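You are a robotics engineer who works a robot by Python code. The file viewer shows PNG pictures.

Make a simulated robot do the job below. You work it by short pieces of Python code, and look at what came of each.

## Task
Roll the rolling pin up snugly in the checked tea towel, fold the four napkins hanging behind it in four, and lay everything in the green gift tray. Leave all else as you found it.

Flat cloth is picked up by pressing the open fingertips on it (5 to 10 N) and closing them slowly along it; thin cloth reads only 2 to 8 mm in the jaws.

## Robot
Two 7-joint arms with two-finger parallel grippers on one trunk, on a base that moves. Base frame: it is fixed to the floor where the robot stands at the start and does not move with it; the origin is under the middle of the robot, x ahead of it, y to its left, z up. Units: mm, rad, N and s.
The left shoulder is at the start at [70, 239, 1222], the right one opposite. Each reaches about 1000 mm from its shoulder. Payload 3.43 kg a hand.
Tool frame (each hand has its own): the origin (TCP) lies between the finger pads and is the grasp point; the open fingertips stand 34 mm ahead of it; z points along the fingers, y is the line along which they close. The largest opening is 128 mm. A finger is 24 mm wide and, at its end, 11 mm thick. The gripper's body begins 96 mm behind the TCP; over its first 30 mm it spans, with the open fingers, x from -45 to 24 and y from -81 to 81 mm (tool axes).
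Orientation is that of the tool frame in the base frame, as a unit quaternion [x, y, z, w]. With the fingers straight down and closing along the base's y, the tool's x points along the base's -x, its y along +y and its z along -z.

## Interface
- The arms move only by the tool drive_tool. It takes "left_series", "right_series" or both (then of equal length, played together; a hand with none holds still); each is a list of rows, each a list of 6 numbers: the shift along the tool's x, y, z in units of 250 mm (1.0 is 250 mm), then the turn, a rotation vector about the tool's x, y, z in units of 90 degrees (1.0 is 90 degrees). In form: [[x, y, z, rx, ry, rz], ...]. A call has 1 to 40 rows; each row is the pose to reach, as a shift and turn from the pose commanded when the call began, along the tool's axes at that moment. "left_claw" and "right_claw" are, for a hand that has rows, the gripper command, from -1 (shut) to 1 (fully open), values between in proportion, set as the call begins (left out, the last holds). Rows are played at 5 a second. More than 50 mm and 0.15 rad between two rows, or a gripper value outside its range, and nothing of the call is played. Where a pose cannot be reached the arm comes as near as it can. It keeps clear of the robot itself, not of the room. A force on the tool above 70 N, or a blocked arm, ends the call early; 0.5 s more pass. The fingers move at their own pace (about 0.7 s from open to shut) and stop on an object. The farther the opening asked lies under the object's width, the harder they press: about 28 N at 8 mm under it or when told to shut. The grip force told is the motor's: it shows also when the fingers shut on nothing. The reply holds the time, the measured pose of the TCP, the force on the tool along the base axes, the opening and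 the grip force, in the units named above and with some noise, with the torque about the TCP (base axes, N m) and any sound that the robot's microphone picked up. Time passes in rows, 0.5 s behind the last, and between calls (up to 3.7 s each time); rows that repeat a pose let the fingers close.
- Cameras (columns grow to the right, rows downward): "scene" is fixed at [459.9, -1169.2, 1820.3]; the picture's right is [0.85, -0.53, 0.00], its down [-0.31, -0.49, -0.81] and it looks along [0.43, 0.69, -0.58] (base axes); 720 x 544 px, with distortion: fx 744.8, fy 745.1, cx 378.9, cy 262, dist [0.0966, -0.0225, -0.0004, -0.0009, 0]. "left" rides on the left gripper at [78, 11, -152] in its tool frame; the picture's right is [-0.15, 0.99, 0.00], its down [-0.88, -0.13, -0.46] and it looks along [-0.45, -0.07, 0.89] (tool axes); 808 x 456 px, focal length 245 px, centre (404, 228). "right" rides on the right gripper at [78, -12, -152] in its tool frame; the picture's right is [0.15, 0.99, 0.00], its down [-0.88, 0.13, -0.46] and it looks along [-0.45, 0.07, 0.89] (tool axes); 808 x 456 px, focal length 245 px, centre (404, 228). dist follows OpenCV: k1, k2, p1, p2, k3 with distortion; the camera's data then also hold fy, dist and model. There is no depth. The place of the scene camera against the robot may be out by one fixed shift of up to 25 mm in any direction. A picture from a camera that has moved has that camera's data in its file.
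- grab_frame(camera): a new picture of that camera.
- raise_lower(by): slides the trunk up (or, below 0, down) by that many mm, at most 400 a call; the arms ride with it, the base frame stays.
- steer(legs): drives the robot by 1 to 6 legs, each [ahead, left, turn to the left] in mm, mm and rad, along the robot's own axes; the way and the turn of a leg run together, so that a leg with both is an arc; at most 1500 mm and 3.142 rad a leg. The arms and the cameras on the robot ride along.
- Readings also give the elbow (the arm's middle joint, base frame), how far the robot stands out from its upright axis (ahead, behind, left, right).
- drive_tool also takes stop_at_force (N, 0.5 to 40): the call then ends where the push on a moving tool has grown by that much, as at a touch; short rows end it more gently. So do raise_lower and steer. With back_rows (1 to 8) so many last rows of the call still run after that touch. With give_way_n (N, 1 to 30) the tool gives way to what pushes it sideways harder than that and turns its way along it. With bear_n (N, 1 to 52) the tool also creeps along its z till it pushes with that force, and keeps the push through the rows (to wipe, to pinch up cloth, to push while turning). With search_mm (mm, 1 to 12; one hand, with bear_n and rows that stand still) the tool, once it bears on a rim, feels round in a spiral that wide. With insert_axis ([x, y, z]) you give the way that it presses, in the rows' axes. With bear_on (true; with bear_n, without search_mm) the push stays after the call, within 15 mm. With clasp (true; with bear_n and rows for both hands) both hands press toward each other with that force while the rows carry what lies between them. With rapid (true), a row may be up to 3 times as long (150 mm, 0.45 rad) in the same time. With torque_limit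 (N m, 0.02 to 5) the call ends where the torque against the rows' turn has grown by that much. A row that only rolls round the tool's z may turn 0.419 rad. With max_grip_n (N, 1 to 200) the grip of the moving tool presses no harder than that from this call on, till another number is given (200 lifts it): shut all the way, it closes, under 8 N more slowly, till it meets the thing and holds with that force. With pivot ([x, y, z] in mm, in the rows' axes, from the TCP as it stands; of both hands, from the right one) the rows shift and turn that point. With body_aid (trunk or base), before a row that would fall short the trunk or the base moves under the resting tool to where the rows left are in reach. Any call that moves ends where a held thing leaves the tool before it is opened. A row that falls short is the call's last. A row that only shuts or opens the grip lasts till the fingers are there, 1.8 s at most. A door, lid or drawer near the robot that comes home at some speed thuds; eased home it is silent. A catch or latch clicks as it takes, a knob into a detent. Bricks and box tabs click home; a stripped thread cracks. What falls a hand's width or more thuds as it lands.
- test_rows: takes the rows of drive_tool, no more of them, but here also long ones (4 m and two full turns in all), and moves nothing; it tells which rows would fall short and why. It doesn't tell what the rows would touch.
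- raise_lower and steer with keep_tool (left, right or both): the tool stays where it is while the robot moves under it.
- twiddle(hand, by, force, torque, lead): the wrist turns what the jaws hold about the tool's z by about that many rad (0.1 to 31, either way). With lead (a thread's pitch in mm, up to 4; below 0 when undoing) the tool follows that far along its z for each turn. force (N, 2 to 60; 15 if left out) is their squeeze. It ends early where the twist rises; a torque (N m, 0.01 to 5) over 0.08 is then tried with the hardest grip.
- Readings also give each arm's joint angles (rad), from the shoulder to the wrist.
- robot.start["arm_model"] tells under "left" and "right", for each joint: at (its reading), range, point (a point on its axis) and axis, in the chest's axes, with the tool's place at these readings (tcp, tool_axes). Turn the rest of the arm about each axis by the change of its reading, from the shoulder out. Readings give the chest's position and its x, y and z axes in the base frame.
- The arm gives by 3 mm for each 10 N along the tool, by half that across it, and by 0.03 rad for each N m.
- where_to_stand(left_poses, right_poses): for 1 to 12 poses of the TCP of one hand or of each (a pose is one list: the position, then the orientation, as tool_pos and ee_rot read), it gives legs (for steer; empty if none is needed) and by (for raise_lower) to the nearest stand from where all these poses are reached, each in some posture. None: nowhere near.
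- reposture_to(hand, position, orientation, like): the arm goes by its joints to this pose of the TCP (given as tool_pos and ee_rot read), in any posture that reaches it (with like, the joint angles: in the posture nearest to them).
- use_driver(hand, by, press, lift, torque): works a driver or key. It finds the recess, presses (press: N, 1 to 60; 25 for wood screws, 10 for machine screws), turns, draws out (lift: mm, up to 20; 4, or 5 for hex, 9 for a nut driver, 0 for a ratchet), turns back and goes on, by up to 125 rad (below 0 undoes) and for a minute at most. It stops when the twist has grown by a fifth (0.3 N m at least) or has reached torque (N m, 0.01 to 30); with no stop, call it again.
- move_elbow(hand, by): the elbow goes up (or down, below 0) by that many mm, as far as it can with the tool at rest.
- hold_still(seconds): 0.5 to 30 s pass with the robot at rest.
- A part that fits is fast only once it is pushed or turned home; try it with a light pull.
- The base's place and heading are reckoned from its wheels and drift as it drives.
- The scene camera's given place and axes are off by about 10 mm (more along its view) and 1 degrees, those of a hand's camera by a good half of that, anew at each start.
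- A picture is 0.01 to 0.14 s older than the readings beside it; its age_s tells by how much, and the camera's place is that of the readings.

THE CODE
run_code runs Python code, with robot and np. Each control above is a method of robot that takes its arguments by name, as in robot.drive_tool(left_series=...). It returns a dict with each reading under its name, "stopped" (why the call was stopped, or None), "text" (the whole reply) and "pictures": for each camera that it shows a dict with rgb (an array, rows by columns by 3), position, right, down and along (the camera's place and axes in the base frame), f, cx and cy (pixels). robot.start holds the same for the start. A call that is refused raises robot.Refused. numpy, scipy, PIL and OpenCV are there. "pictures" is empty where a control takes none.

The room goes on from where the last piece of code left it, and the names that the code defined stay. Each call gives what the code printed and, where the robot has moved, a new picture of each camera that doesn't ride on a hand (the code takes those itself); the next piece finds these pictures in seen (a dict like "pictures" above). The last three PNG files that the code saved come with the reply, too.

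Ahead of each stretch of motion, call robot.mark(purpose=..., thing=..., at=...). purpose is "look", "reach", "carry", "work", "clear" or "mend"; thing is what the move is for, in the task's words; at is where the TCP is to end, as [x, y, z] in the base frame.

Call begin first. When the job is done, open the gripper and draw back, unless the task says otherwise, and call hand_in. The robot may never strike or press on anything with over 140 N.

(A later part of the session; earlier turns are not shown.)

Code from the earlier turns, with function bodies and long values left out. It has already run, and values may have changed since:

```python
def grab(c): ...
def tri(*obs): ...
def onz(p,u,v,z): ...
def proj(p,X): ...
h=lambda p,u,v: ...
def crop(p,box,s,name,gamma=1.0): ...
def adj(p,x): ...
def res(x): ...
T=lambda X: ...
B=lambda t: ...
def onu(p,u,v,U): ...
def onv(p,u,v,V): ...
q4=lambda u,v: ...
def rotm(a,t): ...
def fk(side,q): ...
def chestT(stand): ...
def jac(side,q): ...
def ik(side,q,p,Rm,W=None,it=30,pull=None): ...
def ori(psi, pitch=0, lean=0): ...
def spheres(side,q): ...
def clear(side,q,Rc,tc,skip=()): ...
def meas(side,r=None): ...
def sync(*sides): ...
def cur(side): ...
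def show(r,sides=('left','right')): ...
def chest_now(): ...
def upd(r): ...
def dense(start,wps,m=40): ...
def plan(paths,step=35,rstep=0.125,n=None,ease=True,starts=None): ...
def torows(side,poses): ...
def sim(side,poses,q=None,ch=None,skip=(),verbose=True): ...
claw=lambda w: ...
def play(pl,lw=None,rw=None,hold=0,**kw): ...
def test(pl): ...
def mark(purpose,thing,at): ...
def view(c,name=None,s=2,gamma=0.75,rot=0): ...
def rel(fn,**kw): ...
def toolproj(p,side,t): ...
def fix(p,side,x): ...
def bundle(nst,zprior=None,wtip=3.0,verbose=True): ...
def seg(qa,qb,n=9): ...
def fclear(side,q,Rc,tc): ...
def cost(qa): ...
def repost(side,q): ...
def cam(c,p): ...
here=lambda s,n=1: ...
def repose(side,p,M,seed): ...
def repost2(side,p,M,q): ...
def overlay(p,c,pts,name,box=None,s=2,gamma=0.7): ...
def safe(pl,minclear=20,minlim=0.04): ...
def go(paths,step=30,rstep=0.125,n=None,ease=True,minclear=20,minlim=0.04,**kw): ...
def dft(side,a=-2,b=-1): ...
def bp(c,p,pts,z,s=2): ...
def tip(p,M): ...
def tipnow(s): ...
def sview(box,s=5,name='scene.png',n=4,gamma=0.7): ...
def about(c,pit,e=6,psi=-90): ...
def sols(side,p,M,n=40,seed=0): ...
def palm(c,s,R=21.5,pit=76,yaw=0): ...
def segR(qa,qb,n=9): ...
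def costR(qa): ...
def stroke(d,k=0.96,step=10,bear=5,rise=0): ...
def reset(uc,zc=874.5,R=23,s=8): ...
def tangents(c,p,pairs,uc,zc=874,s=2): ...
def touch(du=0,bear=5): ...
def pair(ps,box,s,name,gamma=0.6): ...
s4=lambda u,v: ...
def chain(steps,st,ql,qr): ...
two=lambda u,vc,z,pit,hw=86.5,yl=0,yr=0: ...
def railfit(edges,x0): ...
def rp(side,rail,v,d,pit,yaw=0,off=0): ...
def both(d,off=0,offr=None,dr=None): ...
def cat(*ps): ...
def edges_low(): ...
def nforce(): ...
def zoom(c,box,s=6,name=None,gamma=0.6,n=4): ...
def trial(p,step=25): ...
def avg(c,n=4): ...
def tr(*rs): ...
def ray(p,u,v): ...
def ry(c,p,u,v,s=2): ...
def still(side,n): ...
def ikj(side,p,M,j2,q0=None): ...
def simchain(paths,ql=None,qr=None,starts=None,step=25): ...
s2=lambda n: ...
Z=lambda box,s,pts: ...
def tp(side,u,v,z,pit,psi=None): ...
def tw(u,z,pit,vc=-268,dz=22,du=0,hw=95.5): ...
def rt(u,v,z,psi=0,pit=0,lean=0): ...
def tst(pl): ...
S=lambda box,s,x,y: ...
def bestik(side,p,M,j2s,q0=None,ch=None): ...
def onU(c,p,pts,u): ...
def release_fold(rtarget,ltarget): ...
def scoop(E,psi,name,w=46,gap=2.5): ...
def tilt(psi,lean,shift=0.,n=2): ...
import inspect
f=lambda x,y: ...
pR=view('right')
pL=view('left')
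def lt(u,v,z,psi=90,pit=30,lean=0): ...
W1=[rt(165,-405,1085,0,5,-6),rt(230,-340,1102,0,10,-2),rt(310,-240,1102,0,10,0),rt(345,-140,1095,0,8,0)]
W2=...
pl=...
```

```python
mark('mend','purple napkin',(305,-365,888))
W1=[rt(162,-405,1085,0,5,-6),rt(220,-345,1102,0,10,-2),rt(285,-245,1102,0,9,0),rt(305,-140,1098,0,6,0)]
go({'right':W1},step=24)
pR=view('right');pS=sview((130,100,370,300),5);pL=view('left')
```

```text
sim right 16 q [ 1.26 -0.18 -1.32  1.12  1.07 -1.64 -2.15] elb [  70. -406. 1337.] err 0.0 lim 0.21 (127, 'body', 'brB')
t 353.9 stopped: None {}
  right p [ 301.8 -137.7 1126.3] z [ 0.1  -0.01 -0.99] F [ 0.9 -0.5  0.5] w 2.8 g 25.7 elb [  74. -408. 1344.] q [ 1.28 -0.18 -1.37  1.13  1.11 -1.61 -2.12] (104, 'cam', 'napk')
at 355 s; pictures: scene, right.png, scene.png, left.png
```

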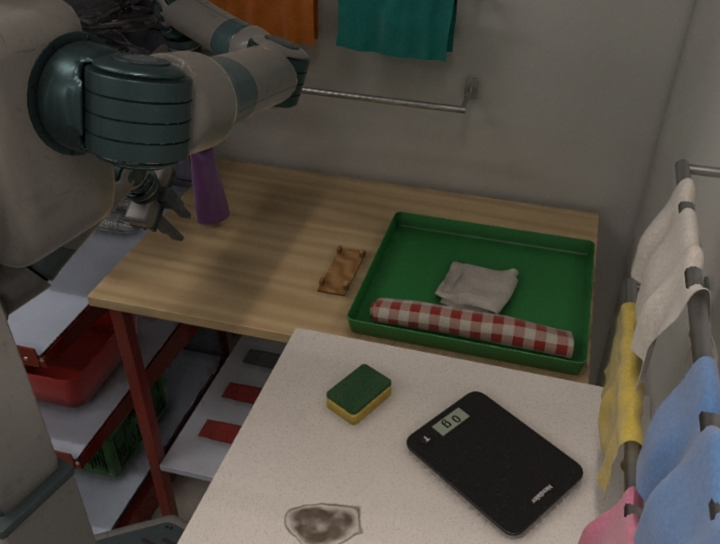

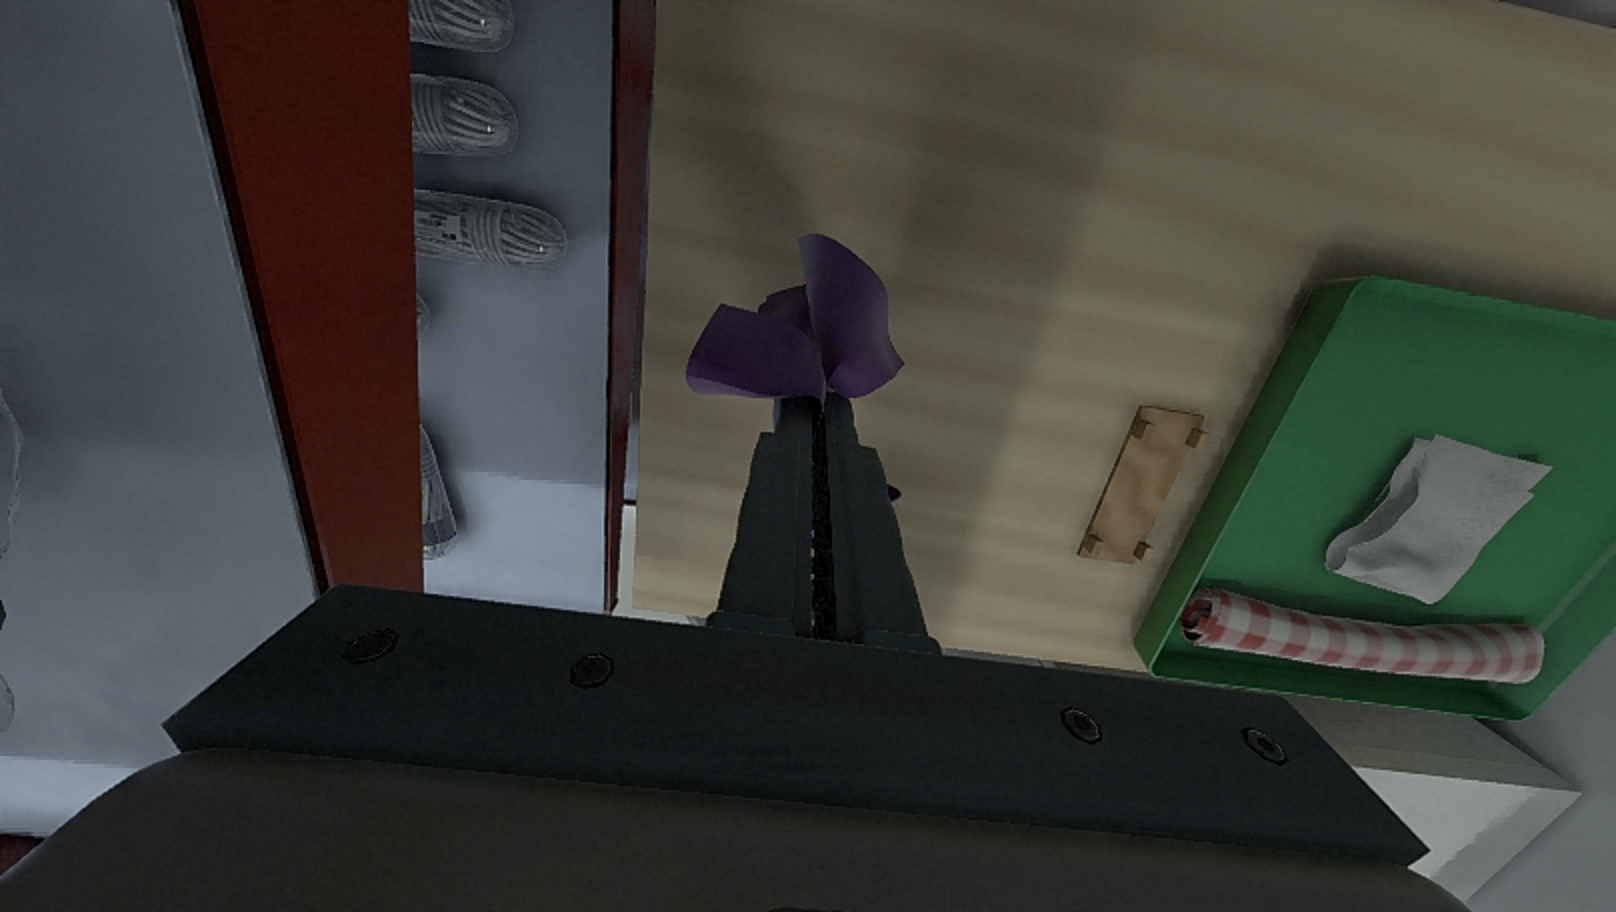

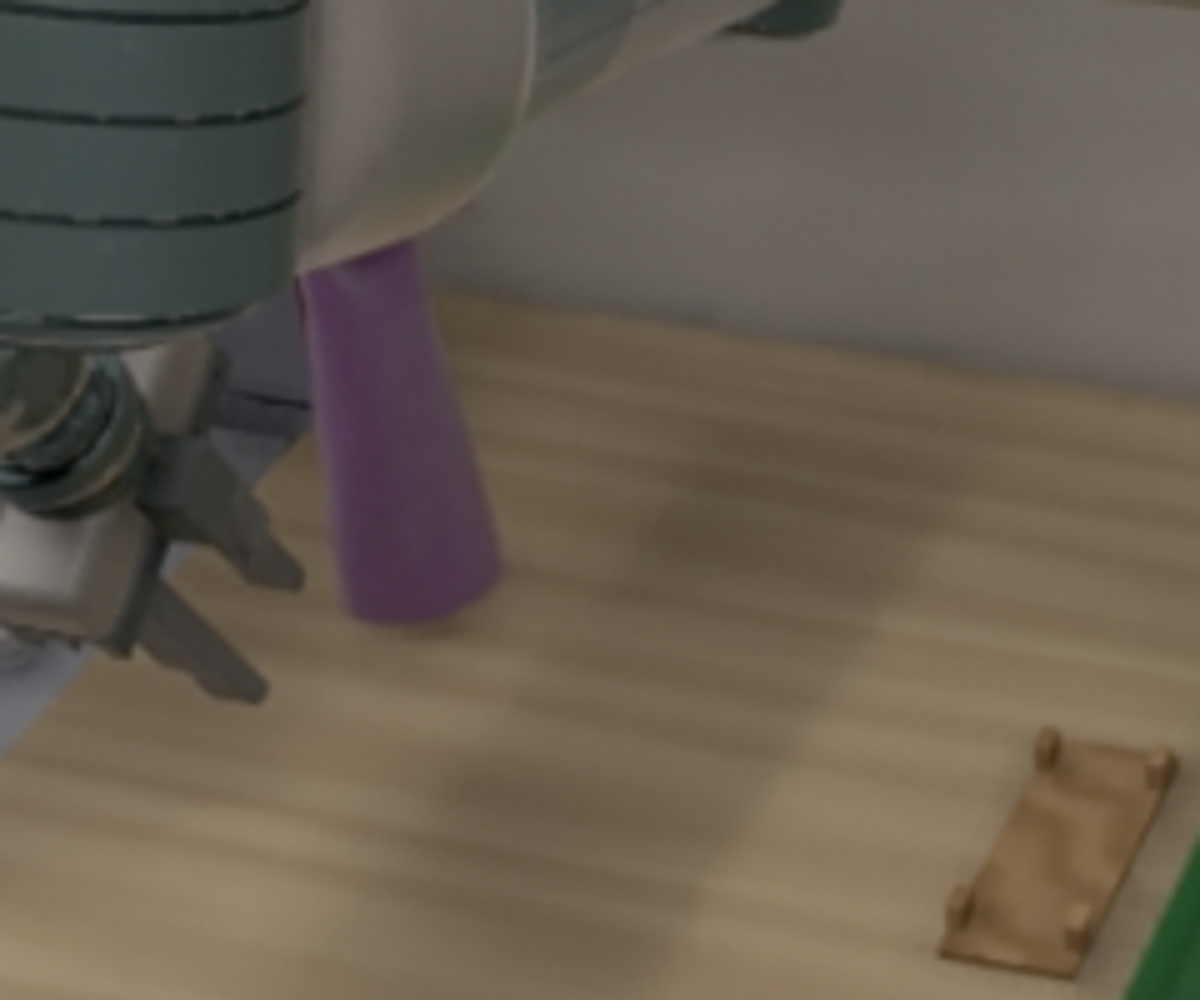

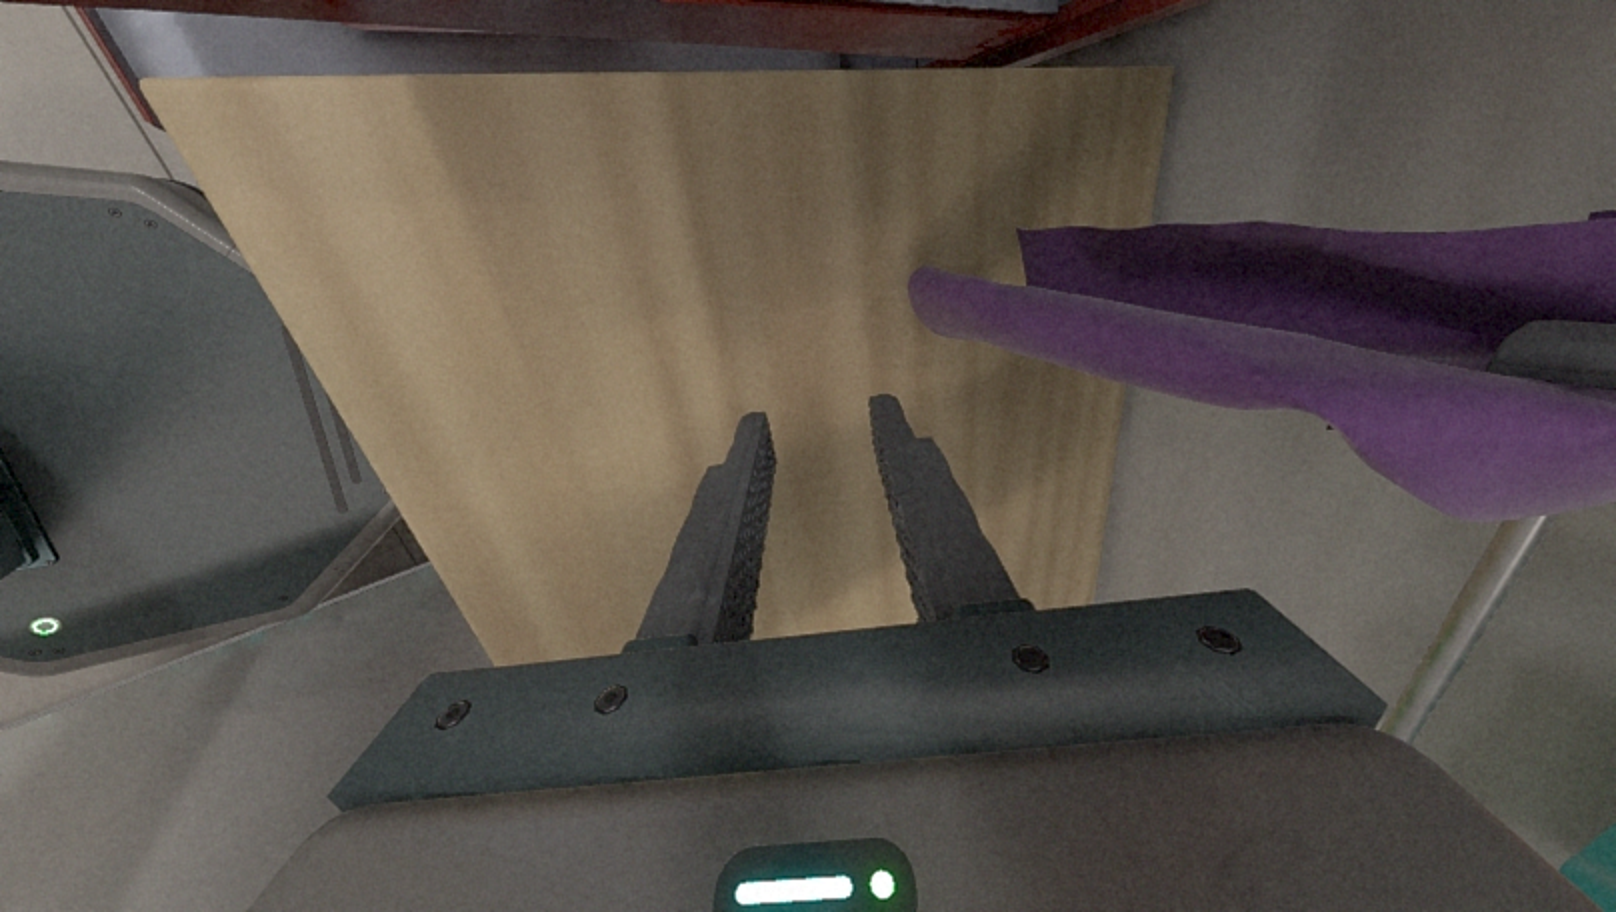

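```python
W2=[rt(305,-162,1072,0,5,-3),rt(305,-215,1046,0,4,-8),rt(305,-285,985,0,3,-12),rt(305,-350,915,0,2,-10)]
go({'right':W2},step=20)
pR=view('right');pS=sview((150,150,390,330),5);pL=view('left')
```

```text
sim right 15 q [ 1.11  0.06 -1.52  1.    1.02 -1.44 -2.37] elb [  36. -500. 1270.] err 0.0 lim 0.24 (135, 'body', 'brB')
t 359.6 stopped: None {}
  right p [ 303.1 -343.4  944. ] z [ 0.03 -0.18 -0.98] F [ 0.6 -0.1  0.6] w 2.8 g 25.6 elb [  34. -503. 1265.] q [ 1.1   0.06 -1.51  1.01  0.99 -1.45 -2.35] (90, 'cam', 'napk')
at 360 s; pictures: scene, right.png, scene.png, left.png
```

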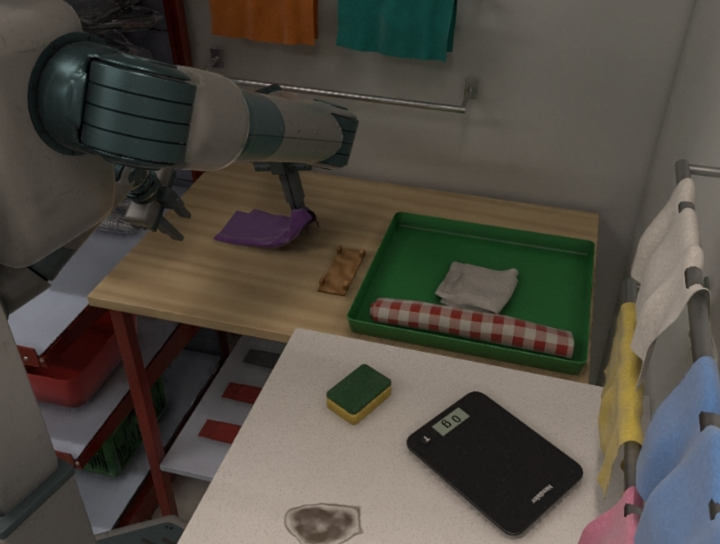

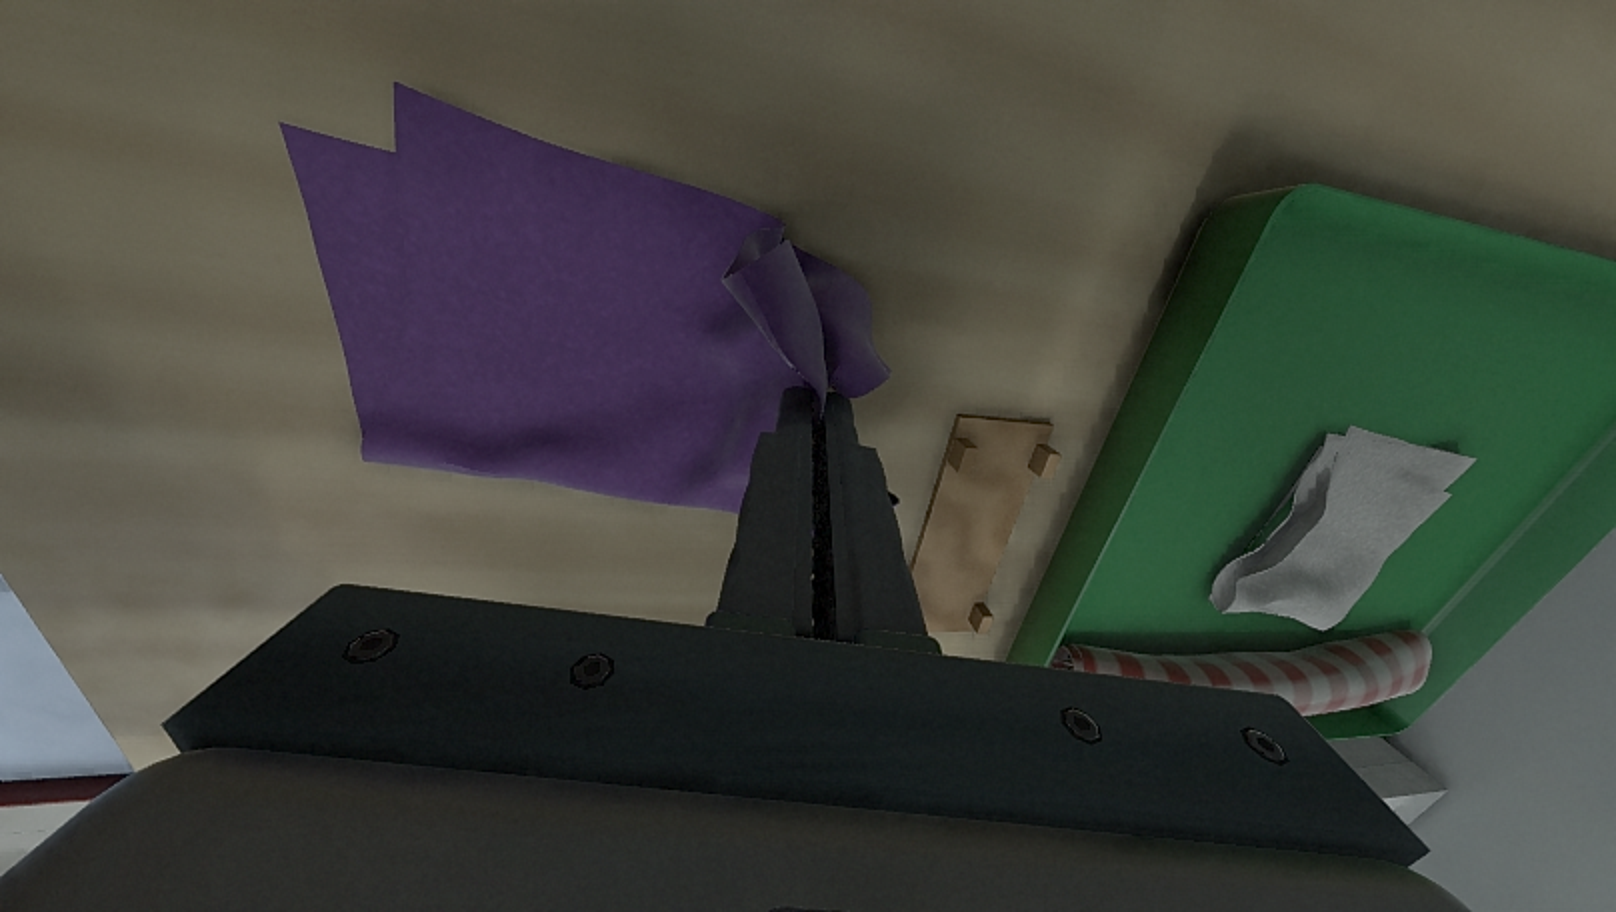

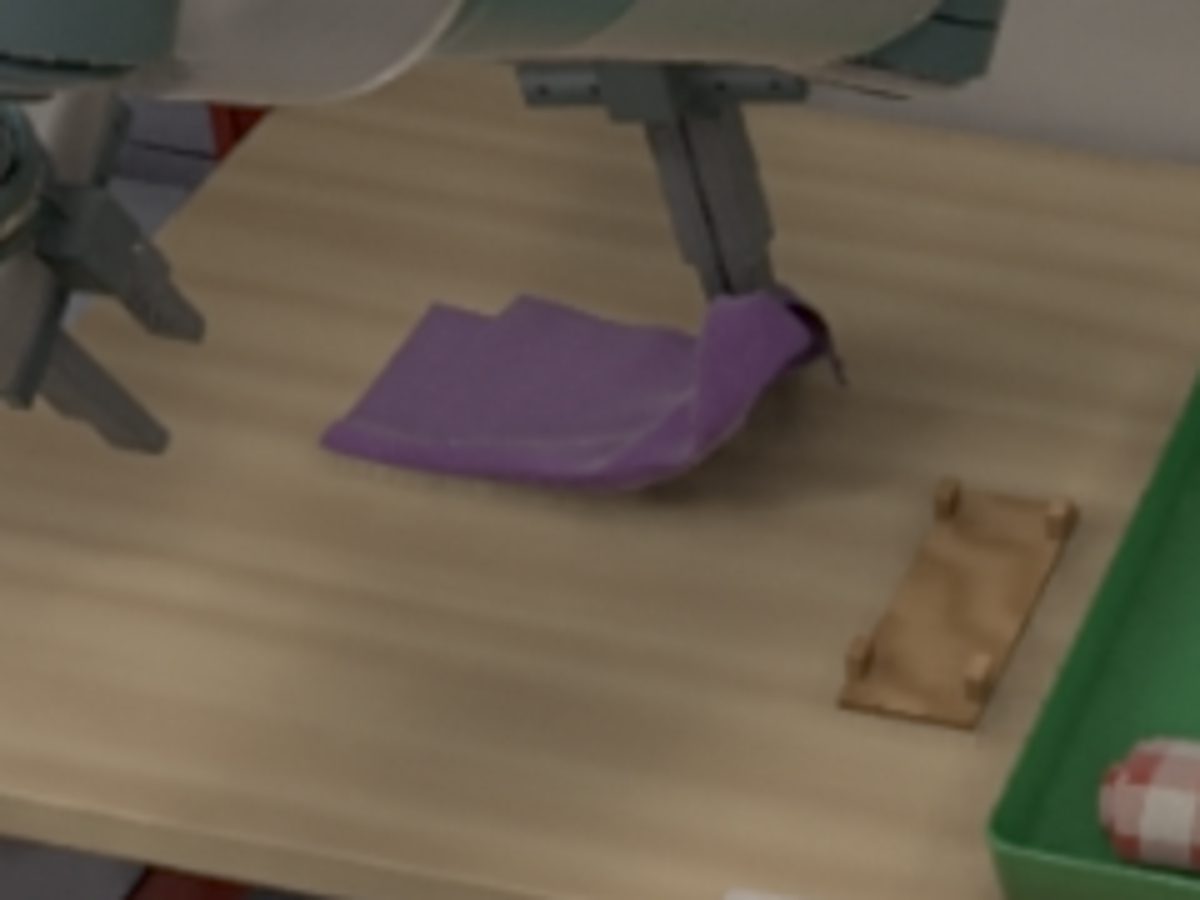

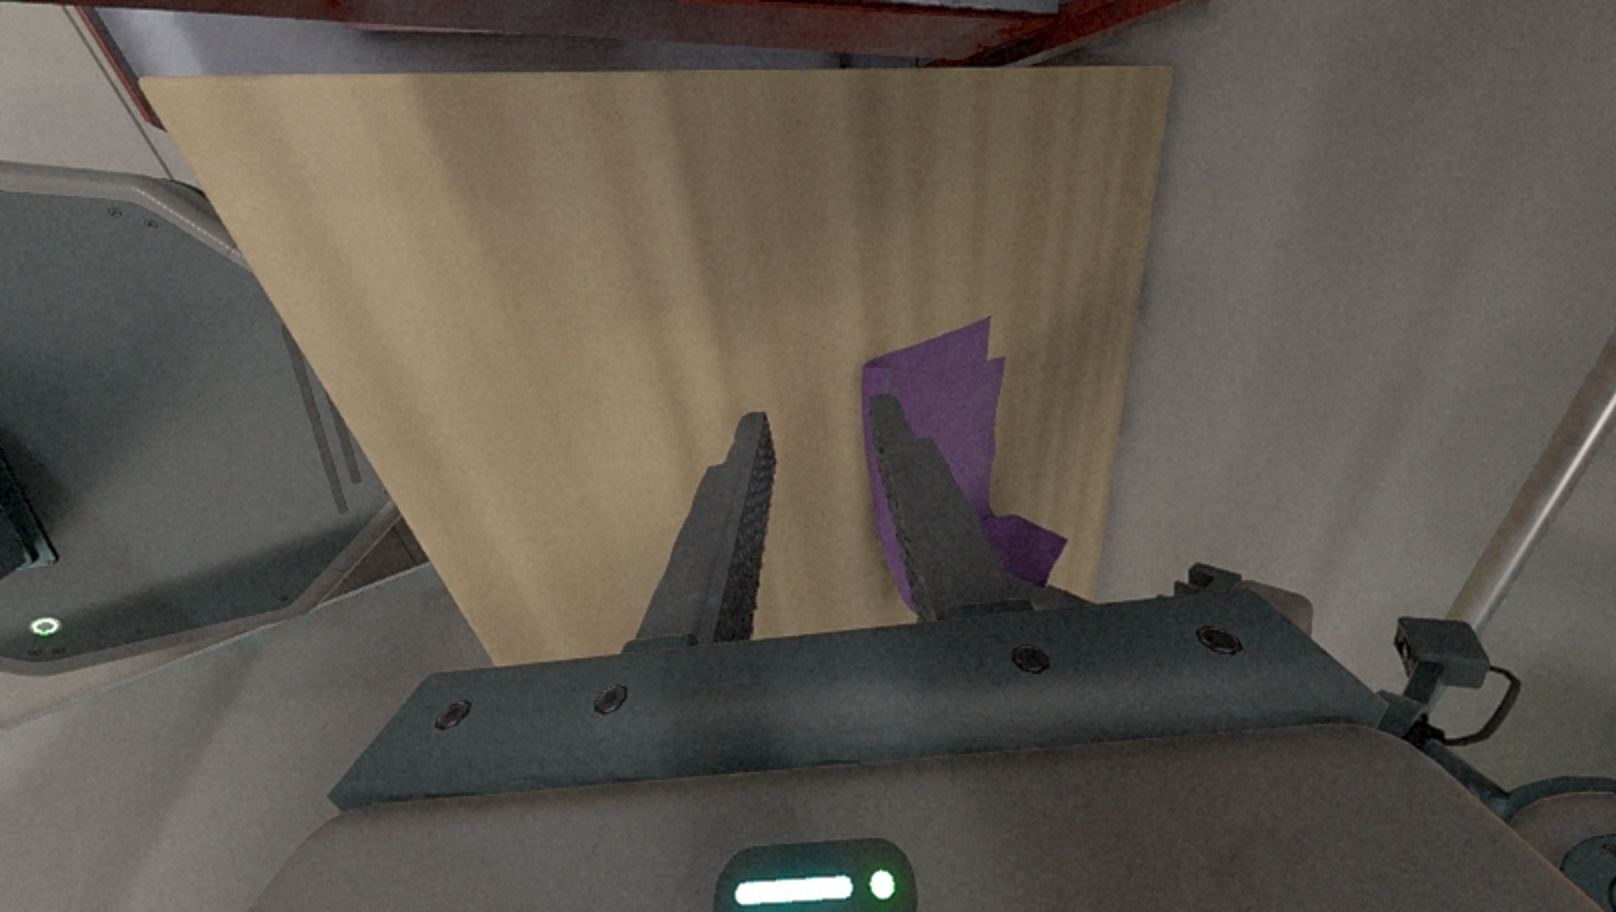

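```python
A=tr(ry('right',pR,278,122),ry('left',pL,991,316));Bc=tr(ry('right',pR,395,82),ry('left',pL,1005,357));print(A,Bc)
print(bp('right',pR,[(278,122)],851),bp('right',pR,[(395,82)],852),bp('right',pR,[(396,152)],852),'nl',bp('right',pR,[(362,452)],857),bp('left',pL,[(866,368)],857))
pZ=zoom('right',(660,180,940,540),7,'right_z.png',gamma=0.5,n=8);pS=sview((270,190,330,250),14,n=8)
```

```text
(array([ 376.4, -157.6,  851.2]), [0.2, 0.2]) (array([ 395.2, -195.7,  851. ]), [0.4, 0.4])
[[ 376.3 -157.7  851. ]] [[ 394.8 -196.6  852. ]] [[ 373.1 -193.1  852. ]] nl [[ 251.3 -160.9  857. ]] [[ 245.8 -160.3  857. ]]
at 360 s; pictures: right_z.png, scene.png
```

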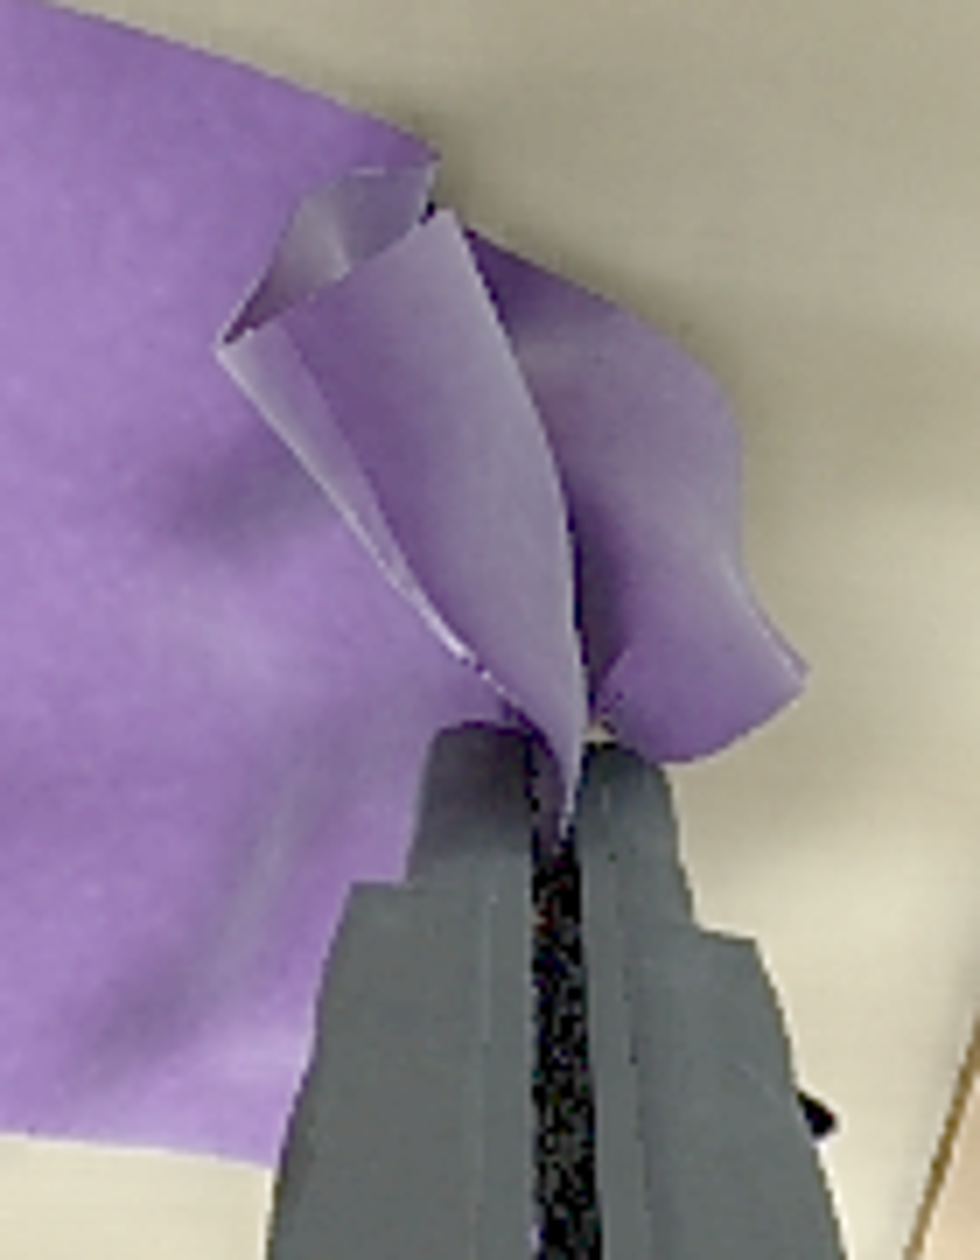

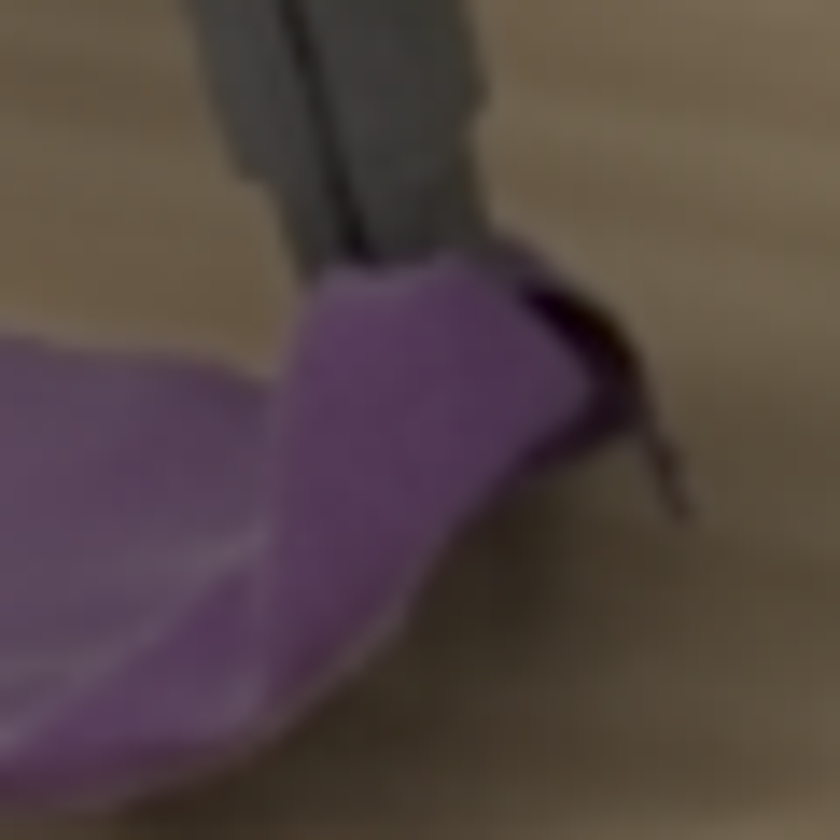

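```python
mark('mend','purple napkin',(305,-373,887))
pl=plan({'right':[rt(305,-370,897,0,1,-12),rt(305,-374,875,0,0,-9),rt(305,-373,855,0,0,-3)],
         'left':[lt(250,-165,925,90,28),lt(350,-195,900,90,19),lt(384,-208,880,90,15)]},step=22)
if safe(pl): 
    play(pl,lw=0)
    play(still('right',3),rw=36,max_grip_n=200)
pR=view('right');pL=view('left');pS=sview((190,170,350,290),7)
```

```text
sim right 13 q [ 1.03  0.07 -1.46  0.81  1.07 -1.29 -2.57] elb [  21. -500. 1242.] err 0.0 lim 0.43 (114, 'body', 'table')
 sim left 13 q [ 0.57 -0.16 -0.08  1.13 -0.19 -1.48 -1.2 ] elb [   1.  -82. 1122.] err 0.0 lim 0.24 (59, 'up', 'shA')
t 363.7 stopped: None {}
  right p [ 304.6 -370.5  886.2] z [-0.   -0.06 -1.  ] F [ 0.5 -0.9  5. ] w 2.8 g 25.3 elb [  19. -506. 1239.] q [ 1.03  0.08 -1.45  0.85  1.06 -1.3  -2.54] (84, 'cam', 'napk')
  left p [ 374.7 -209.   913. ] z [ 0.26 -0.   -0.97] F [-0.7 -0.2 -0.2] w 0.0 g 20.1 elb [   2.  -69. 1117.] q [ 0.56 -0.13 -0.15  1.17 -0.13 -1.5  -1.16] (49, 'up', 'shA')
t 364.7 stopped: None {}
  right p [ 304.9 -371.4  886.9] z [-0.   -0.05 -1.  ] F [ 0.7 -1.5  5.4] w 35.5 g 0.0 elb [  19. -508. 1239.] q [ 1.03  0.08 -1.45  0.85  1.06 -1.3  -2.55] (84, 'cam', 'napk')
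at 365 s; pictures: scene, right.png, left.png, scene.png
```

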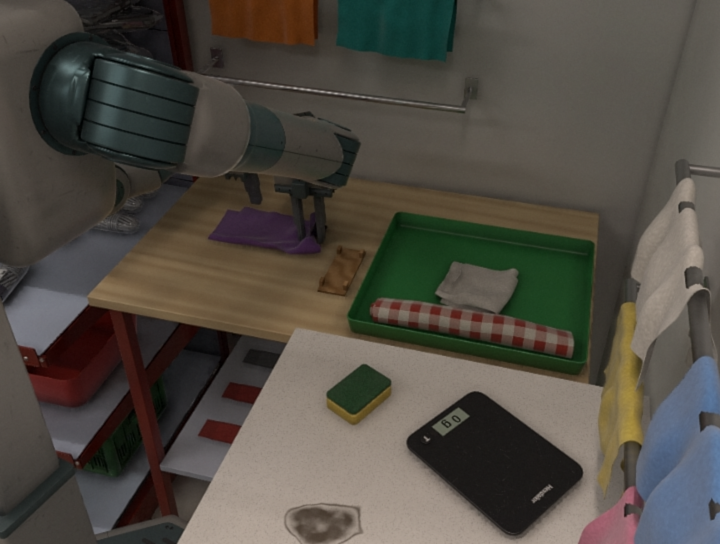

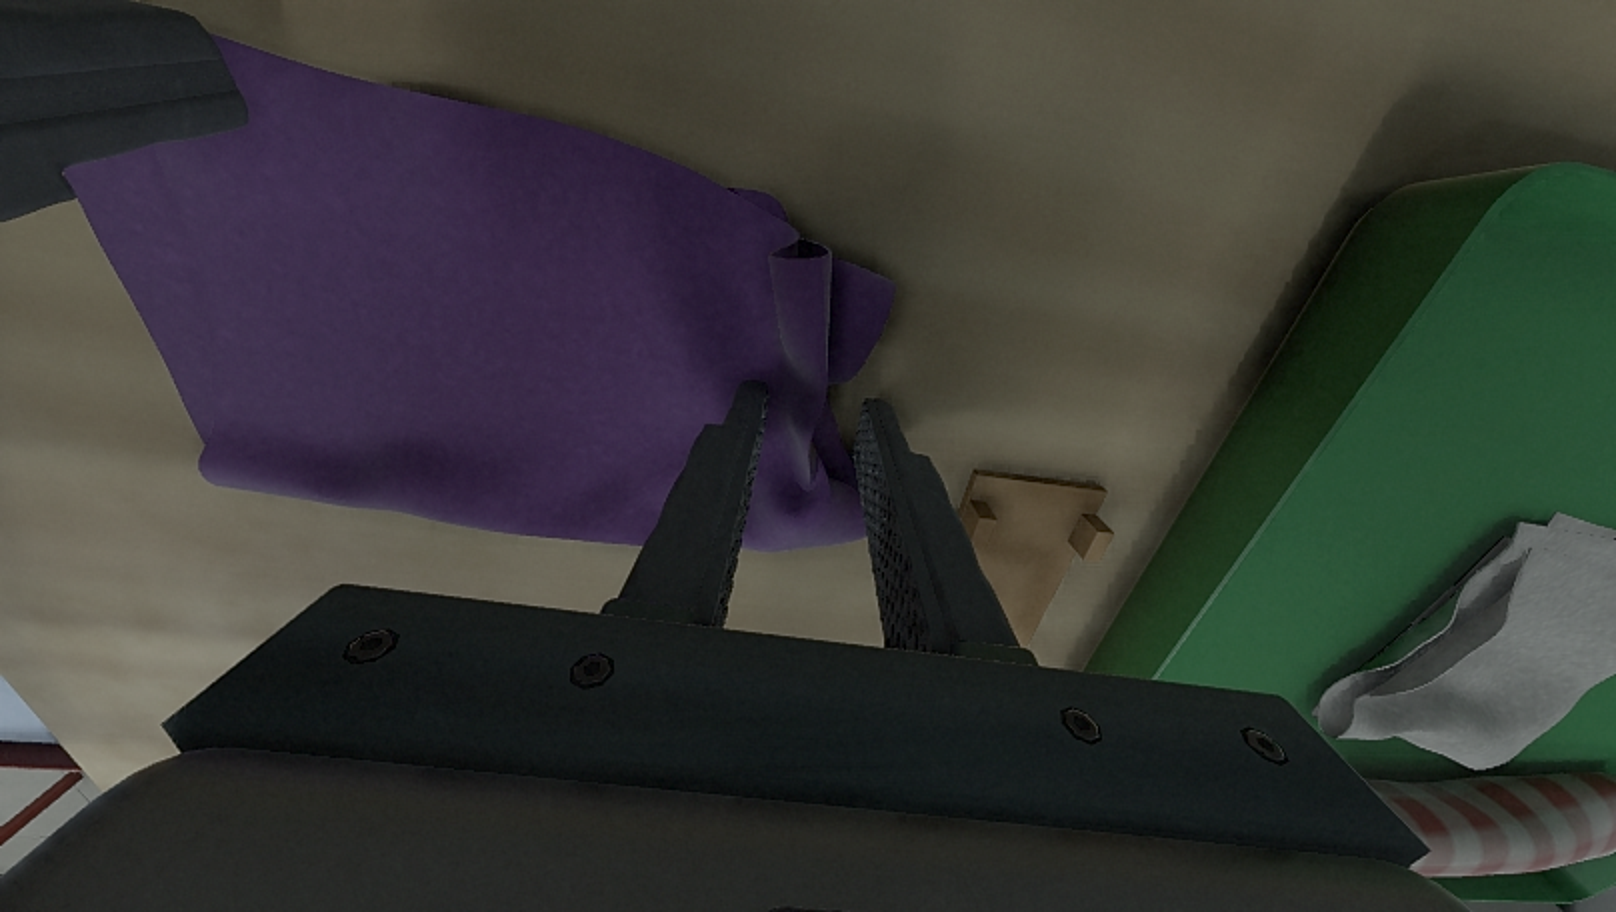

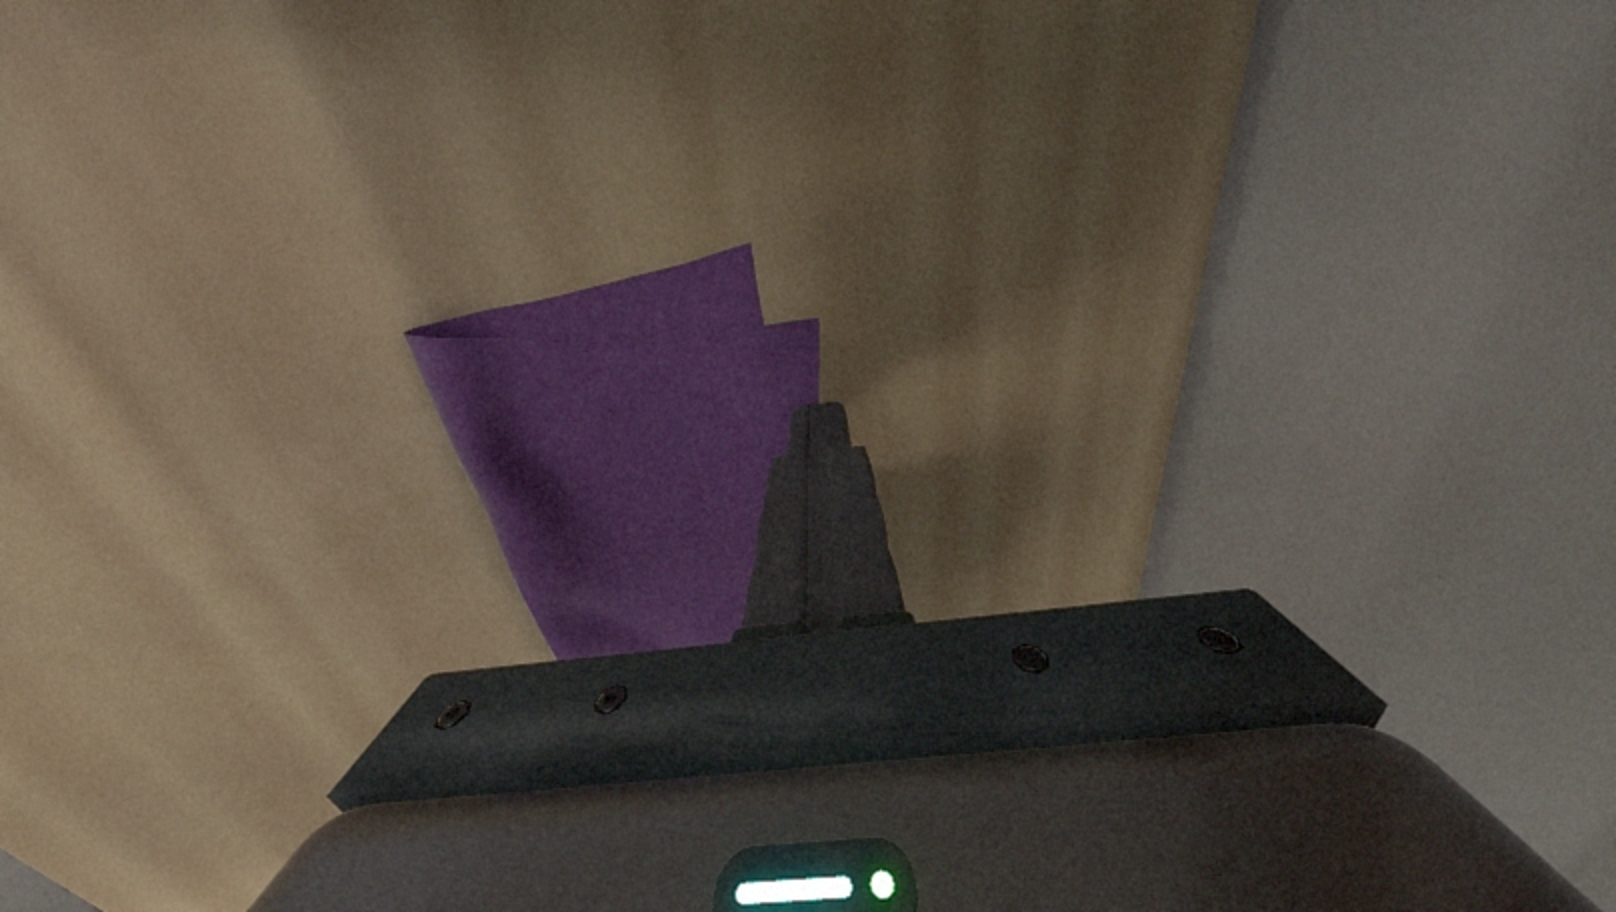

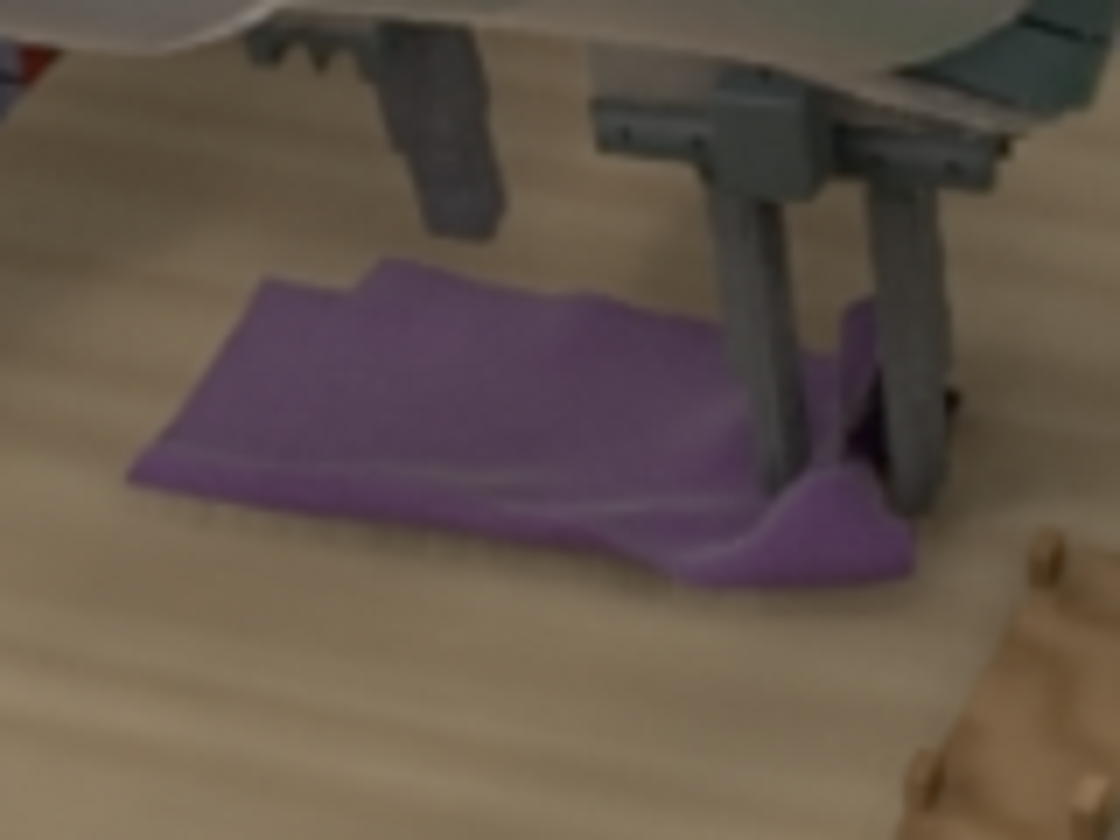

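```python
pZ=zoom('right',(680,160,960,580),6,'right_z.png',gamma=0.45,n=10)
print('flap',bp('right',pR,[(893,283),(833,260),(845,380),(828,385),(868,340),(866,540),(855,480)],851))
print('A',bp('left',pL,[(751,243)],851),'B',bp('left',pL,[(819,318)],852),'notch',bp('left',pL,[(764,325)],852),'nl',bp('left',pL,[(405,333)],857),'far edge',bp('left',pL,[(819,400)],852),bp('right',pR,[(380,83),(560,125),(728,188),(770,194)],853))
```

```text
flap [[ 358.9 -393.5  851. ]
 [ 363.1 -371.4  851. ]
 [ 321.8 -383.6  851. ]
 [ 318.9 -377.5  851. ]
 [ 338.  -389.   851. ]
 [ 248.6 -407.5  851. ]
 [ 278.9 -396.2  851. ]]
A [[ 374.1 -136.   851. ]] B [[ 397.2 -169.8  852. ]] notch [[ 373.  -168.1  852. ]] nl [[ 246.6 -145.3  857. ]] far edge [[ 392.  -206.5  852. ]] [[ 389.6 -236.3  853. ]
 [ 387.5 -284.7  853. ]
 [ 379.  -334.7  853. ]
 [ 379.4 -347.9  853. ]]
at 365 s; pictures: right_z.png
```

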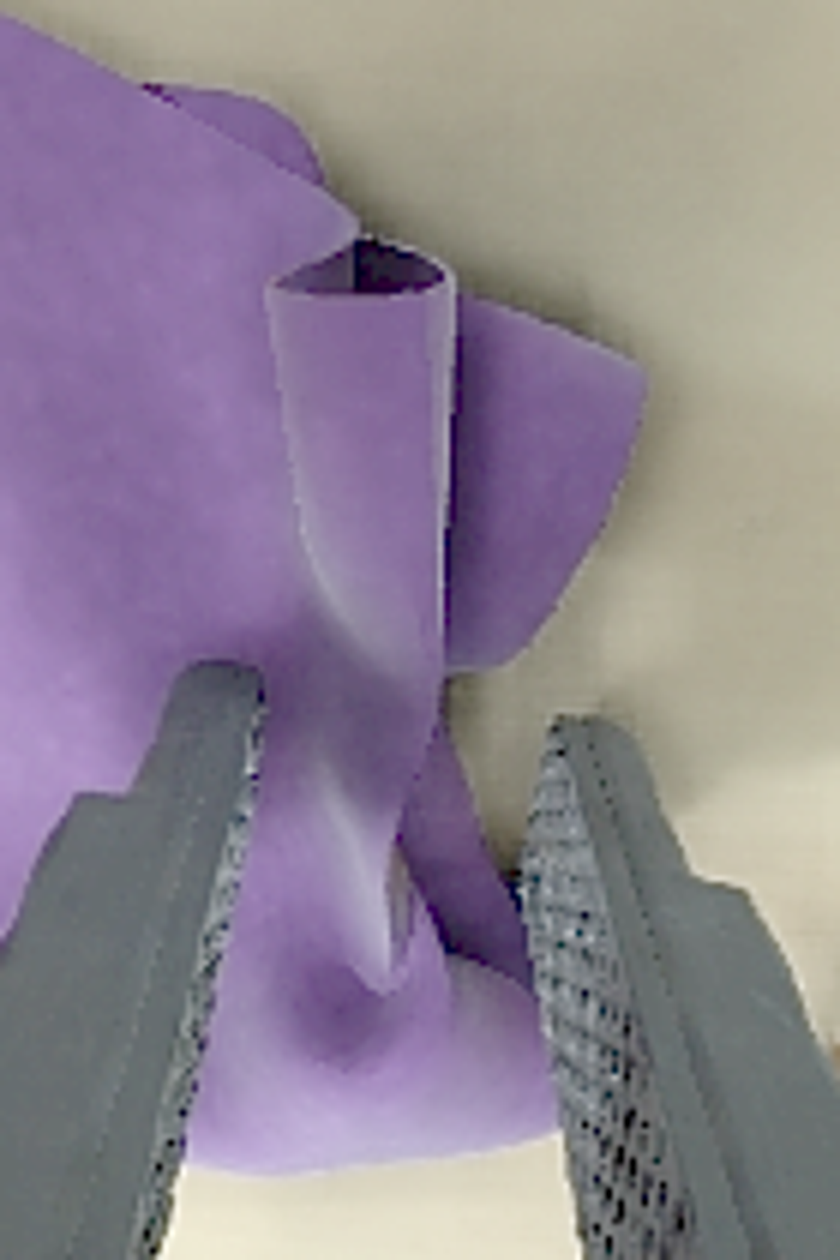

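```python
mark('mend','purple napkin',(343,-359,892))
pl=plan({'right':[rt(308,-370,872,0,0,2),rt(336,-358,880,0,0,10),rt(343,-352,864,0,0,12)],
         'left':[lt(388,-198,876,90,15),lt(392,-188,868,90,15),lt(394,-184,860,90,15)]},step=12)
if safe(pl):
    play(pl,rw=50)
    play(s2(5),bear_n=5);dft('right');dft('left')
pR=view('right');pL=view('left');pS=sview((190,170,350,290),7)
```

```text
sim right 7 q [ 1.05 -0.02 -1.28  0.49  1.28 -1.19 -2.94] elb [  34. -468. 1252.] err 0.0 lim 0.07 (113, 'body', 'table')
 sim left 7 q [ 0.58 -0.09 -0.14  1.09 -0.1  -1.43 -1.18] elb [  11.  -55. 1119.] err 0.0 lim 0.28 (38, 'up', 'shA')
t 367.2 stopped: None {}
  right p [ 343.3 -359.6  892.7] z [-0.    0.2  -0.98] F [-0.9  0.1  1.2] w 50.5 g 0.1 elb [  30. -474. 1248.] q [ 1.04  0.   -1.28  0.53  1.26 -1.2  -2.9 ] (45, 'cam', 'napk')
  left p [ 385.2 -184.2  892.1] z [ 0.26 -0.   -0.97] F [-0.6 -0.8 -0.2] w 0.0 g 21.0 elb [   7.  -54. 1115.] q [ 0.56 -0.09 -0.14  1.12 -0.1  -1.44 -1.18] (37, 'up', 'shA')
t 368.5 stopped: None {}
  left p [ 387.5 -184.9  886.7] z [ 0.26 -0.   -0.97] F [-2.2  0.3  5.8] w 0.0 g 20.8 elb [   9.  -54. 1118.] q [ 0.57 -0.09 -0.14  1.09 -0.1  -1.42 -1.18] (37, 'up', 'shA')
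  right p [ 342.8 -358.5  890.7] z [-0.    0.2  -0.98] F [ 0.4 -0.9  2.6] w 50.6 g 0.1 elb [  32. -470. 1248.] q [ 1.04 -0.01 -1.28  0.51  1.26 -1.19 -2.91] (45, 'cam', 'napk')
right dF [ 1.2 -1.   1.4] dT [0.01  0.085 0.05 ] centre of pressure u,v -91.3 32.0
left dF [-1.6  1.1  6. ] dT [-0.129  0.037 -0.01 ] centre of pressure u,v 2.9 -27.5
at 368 s; pictures: scene, right.png, left.png, scene.png
```

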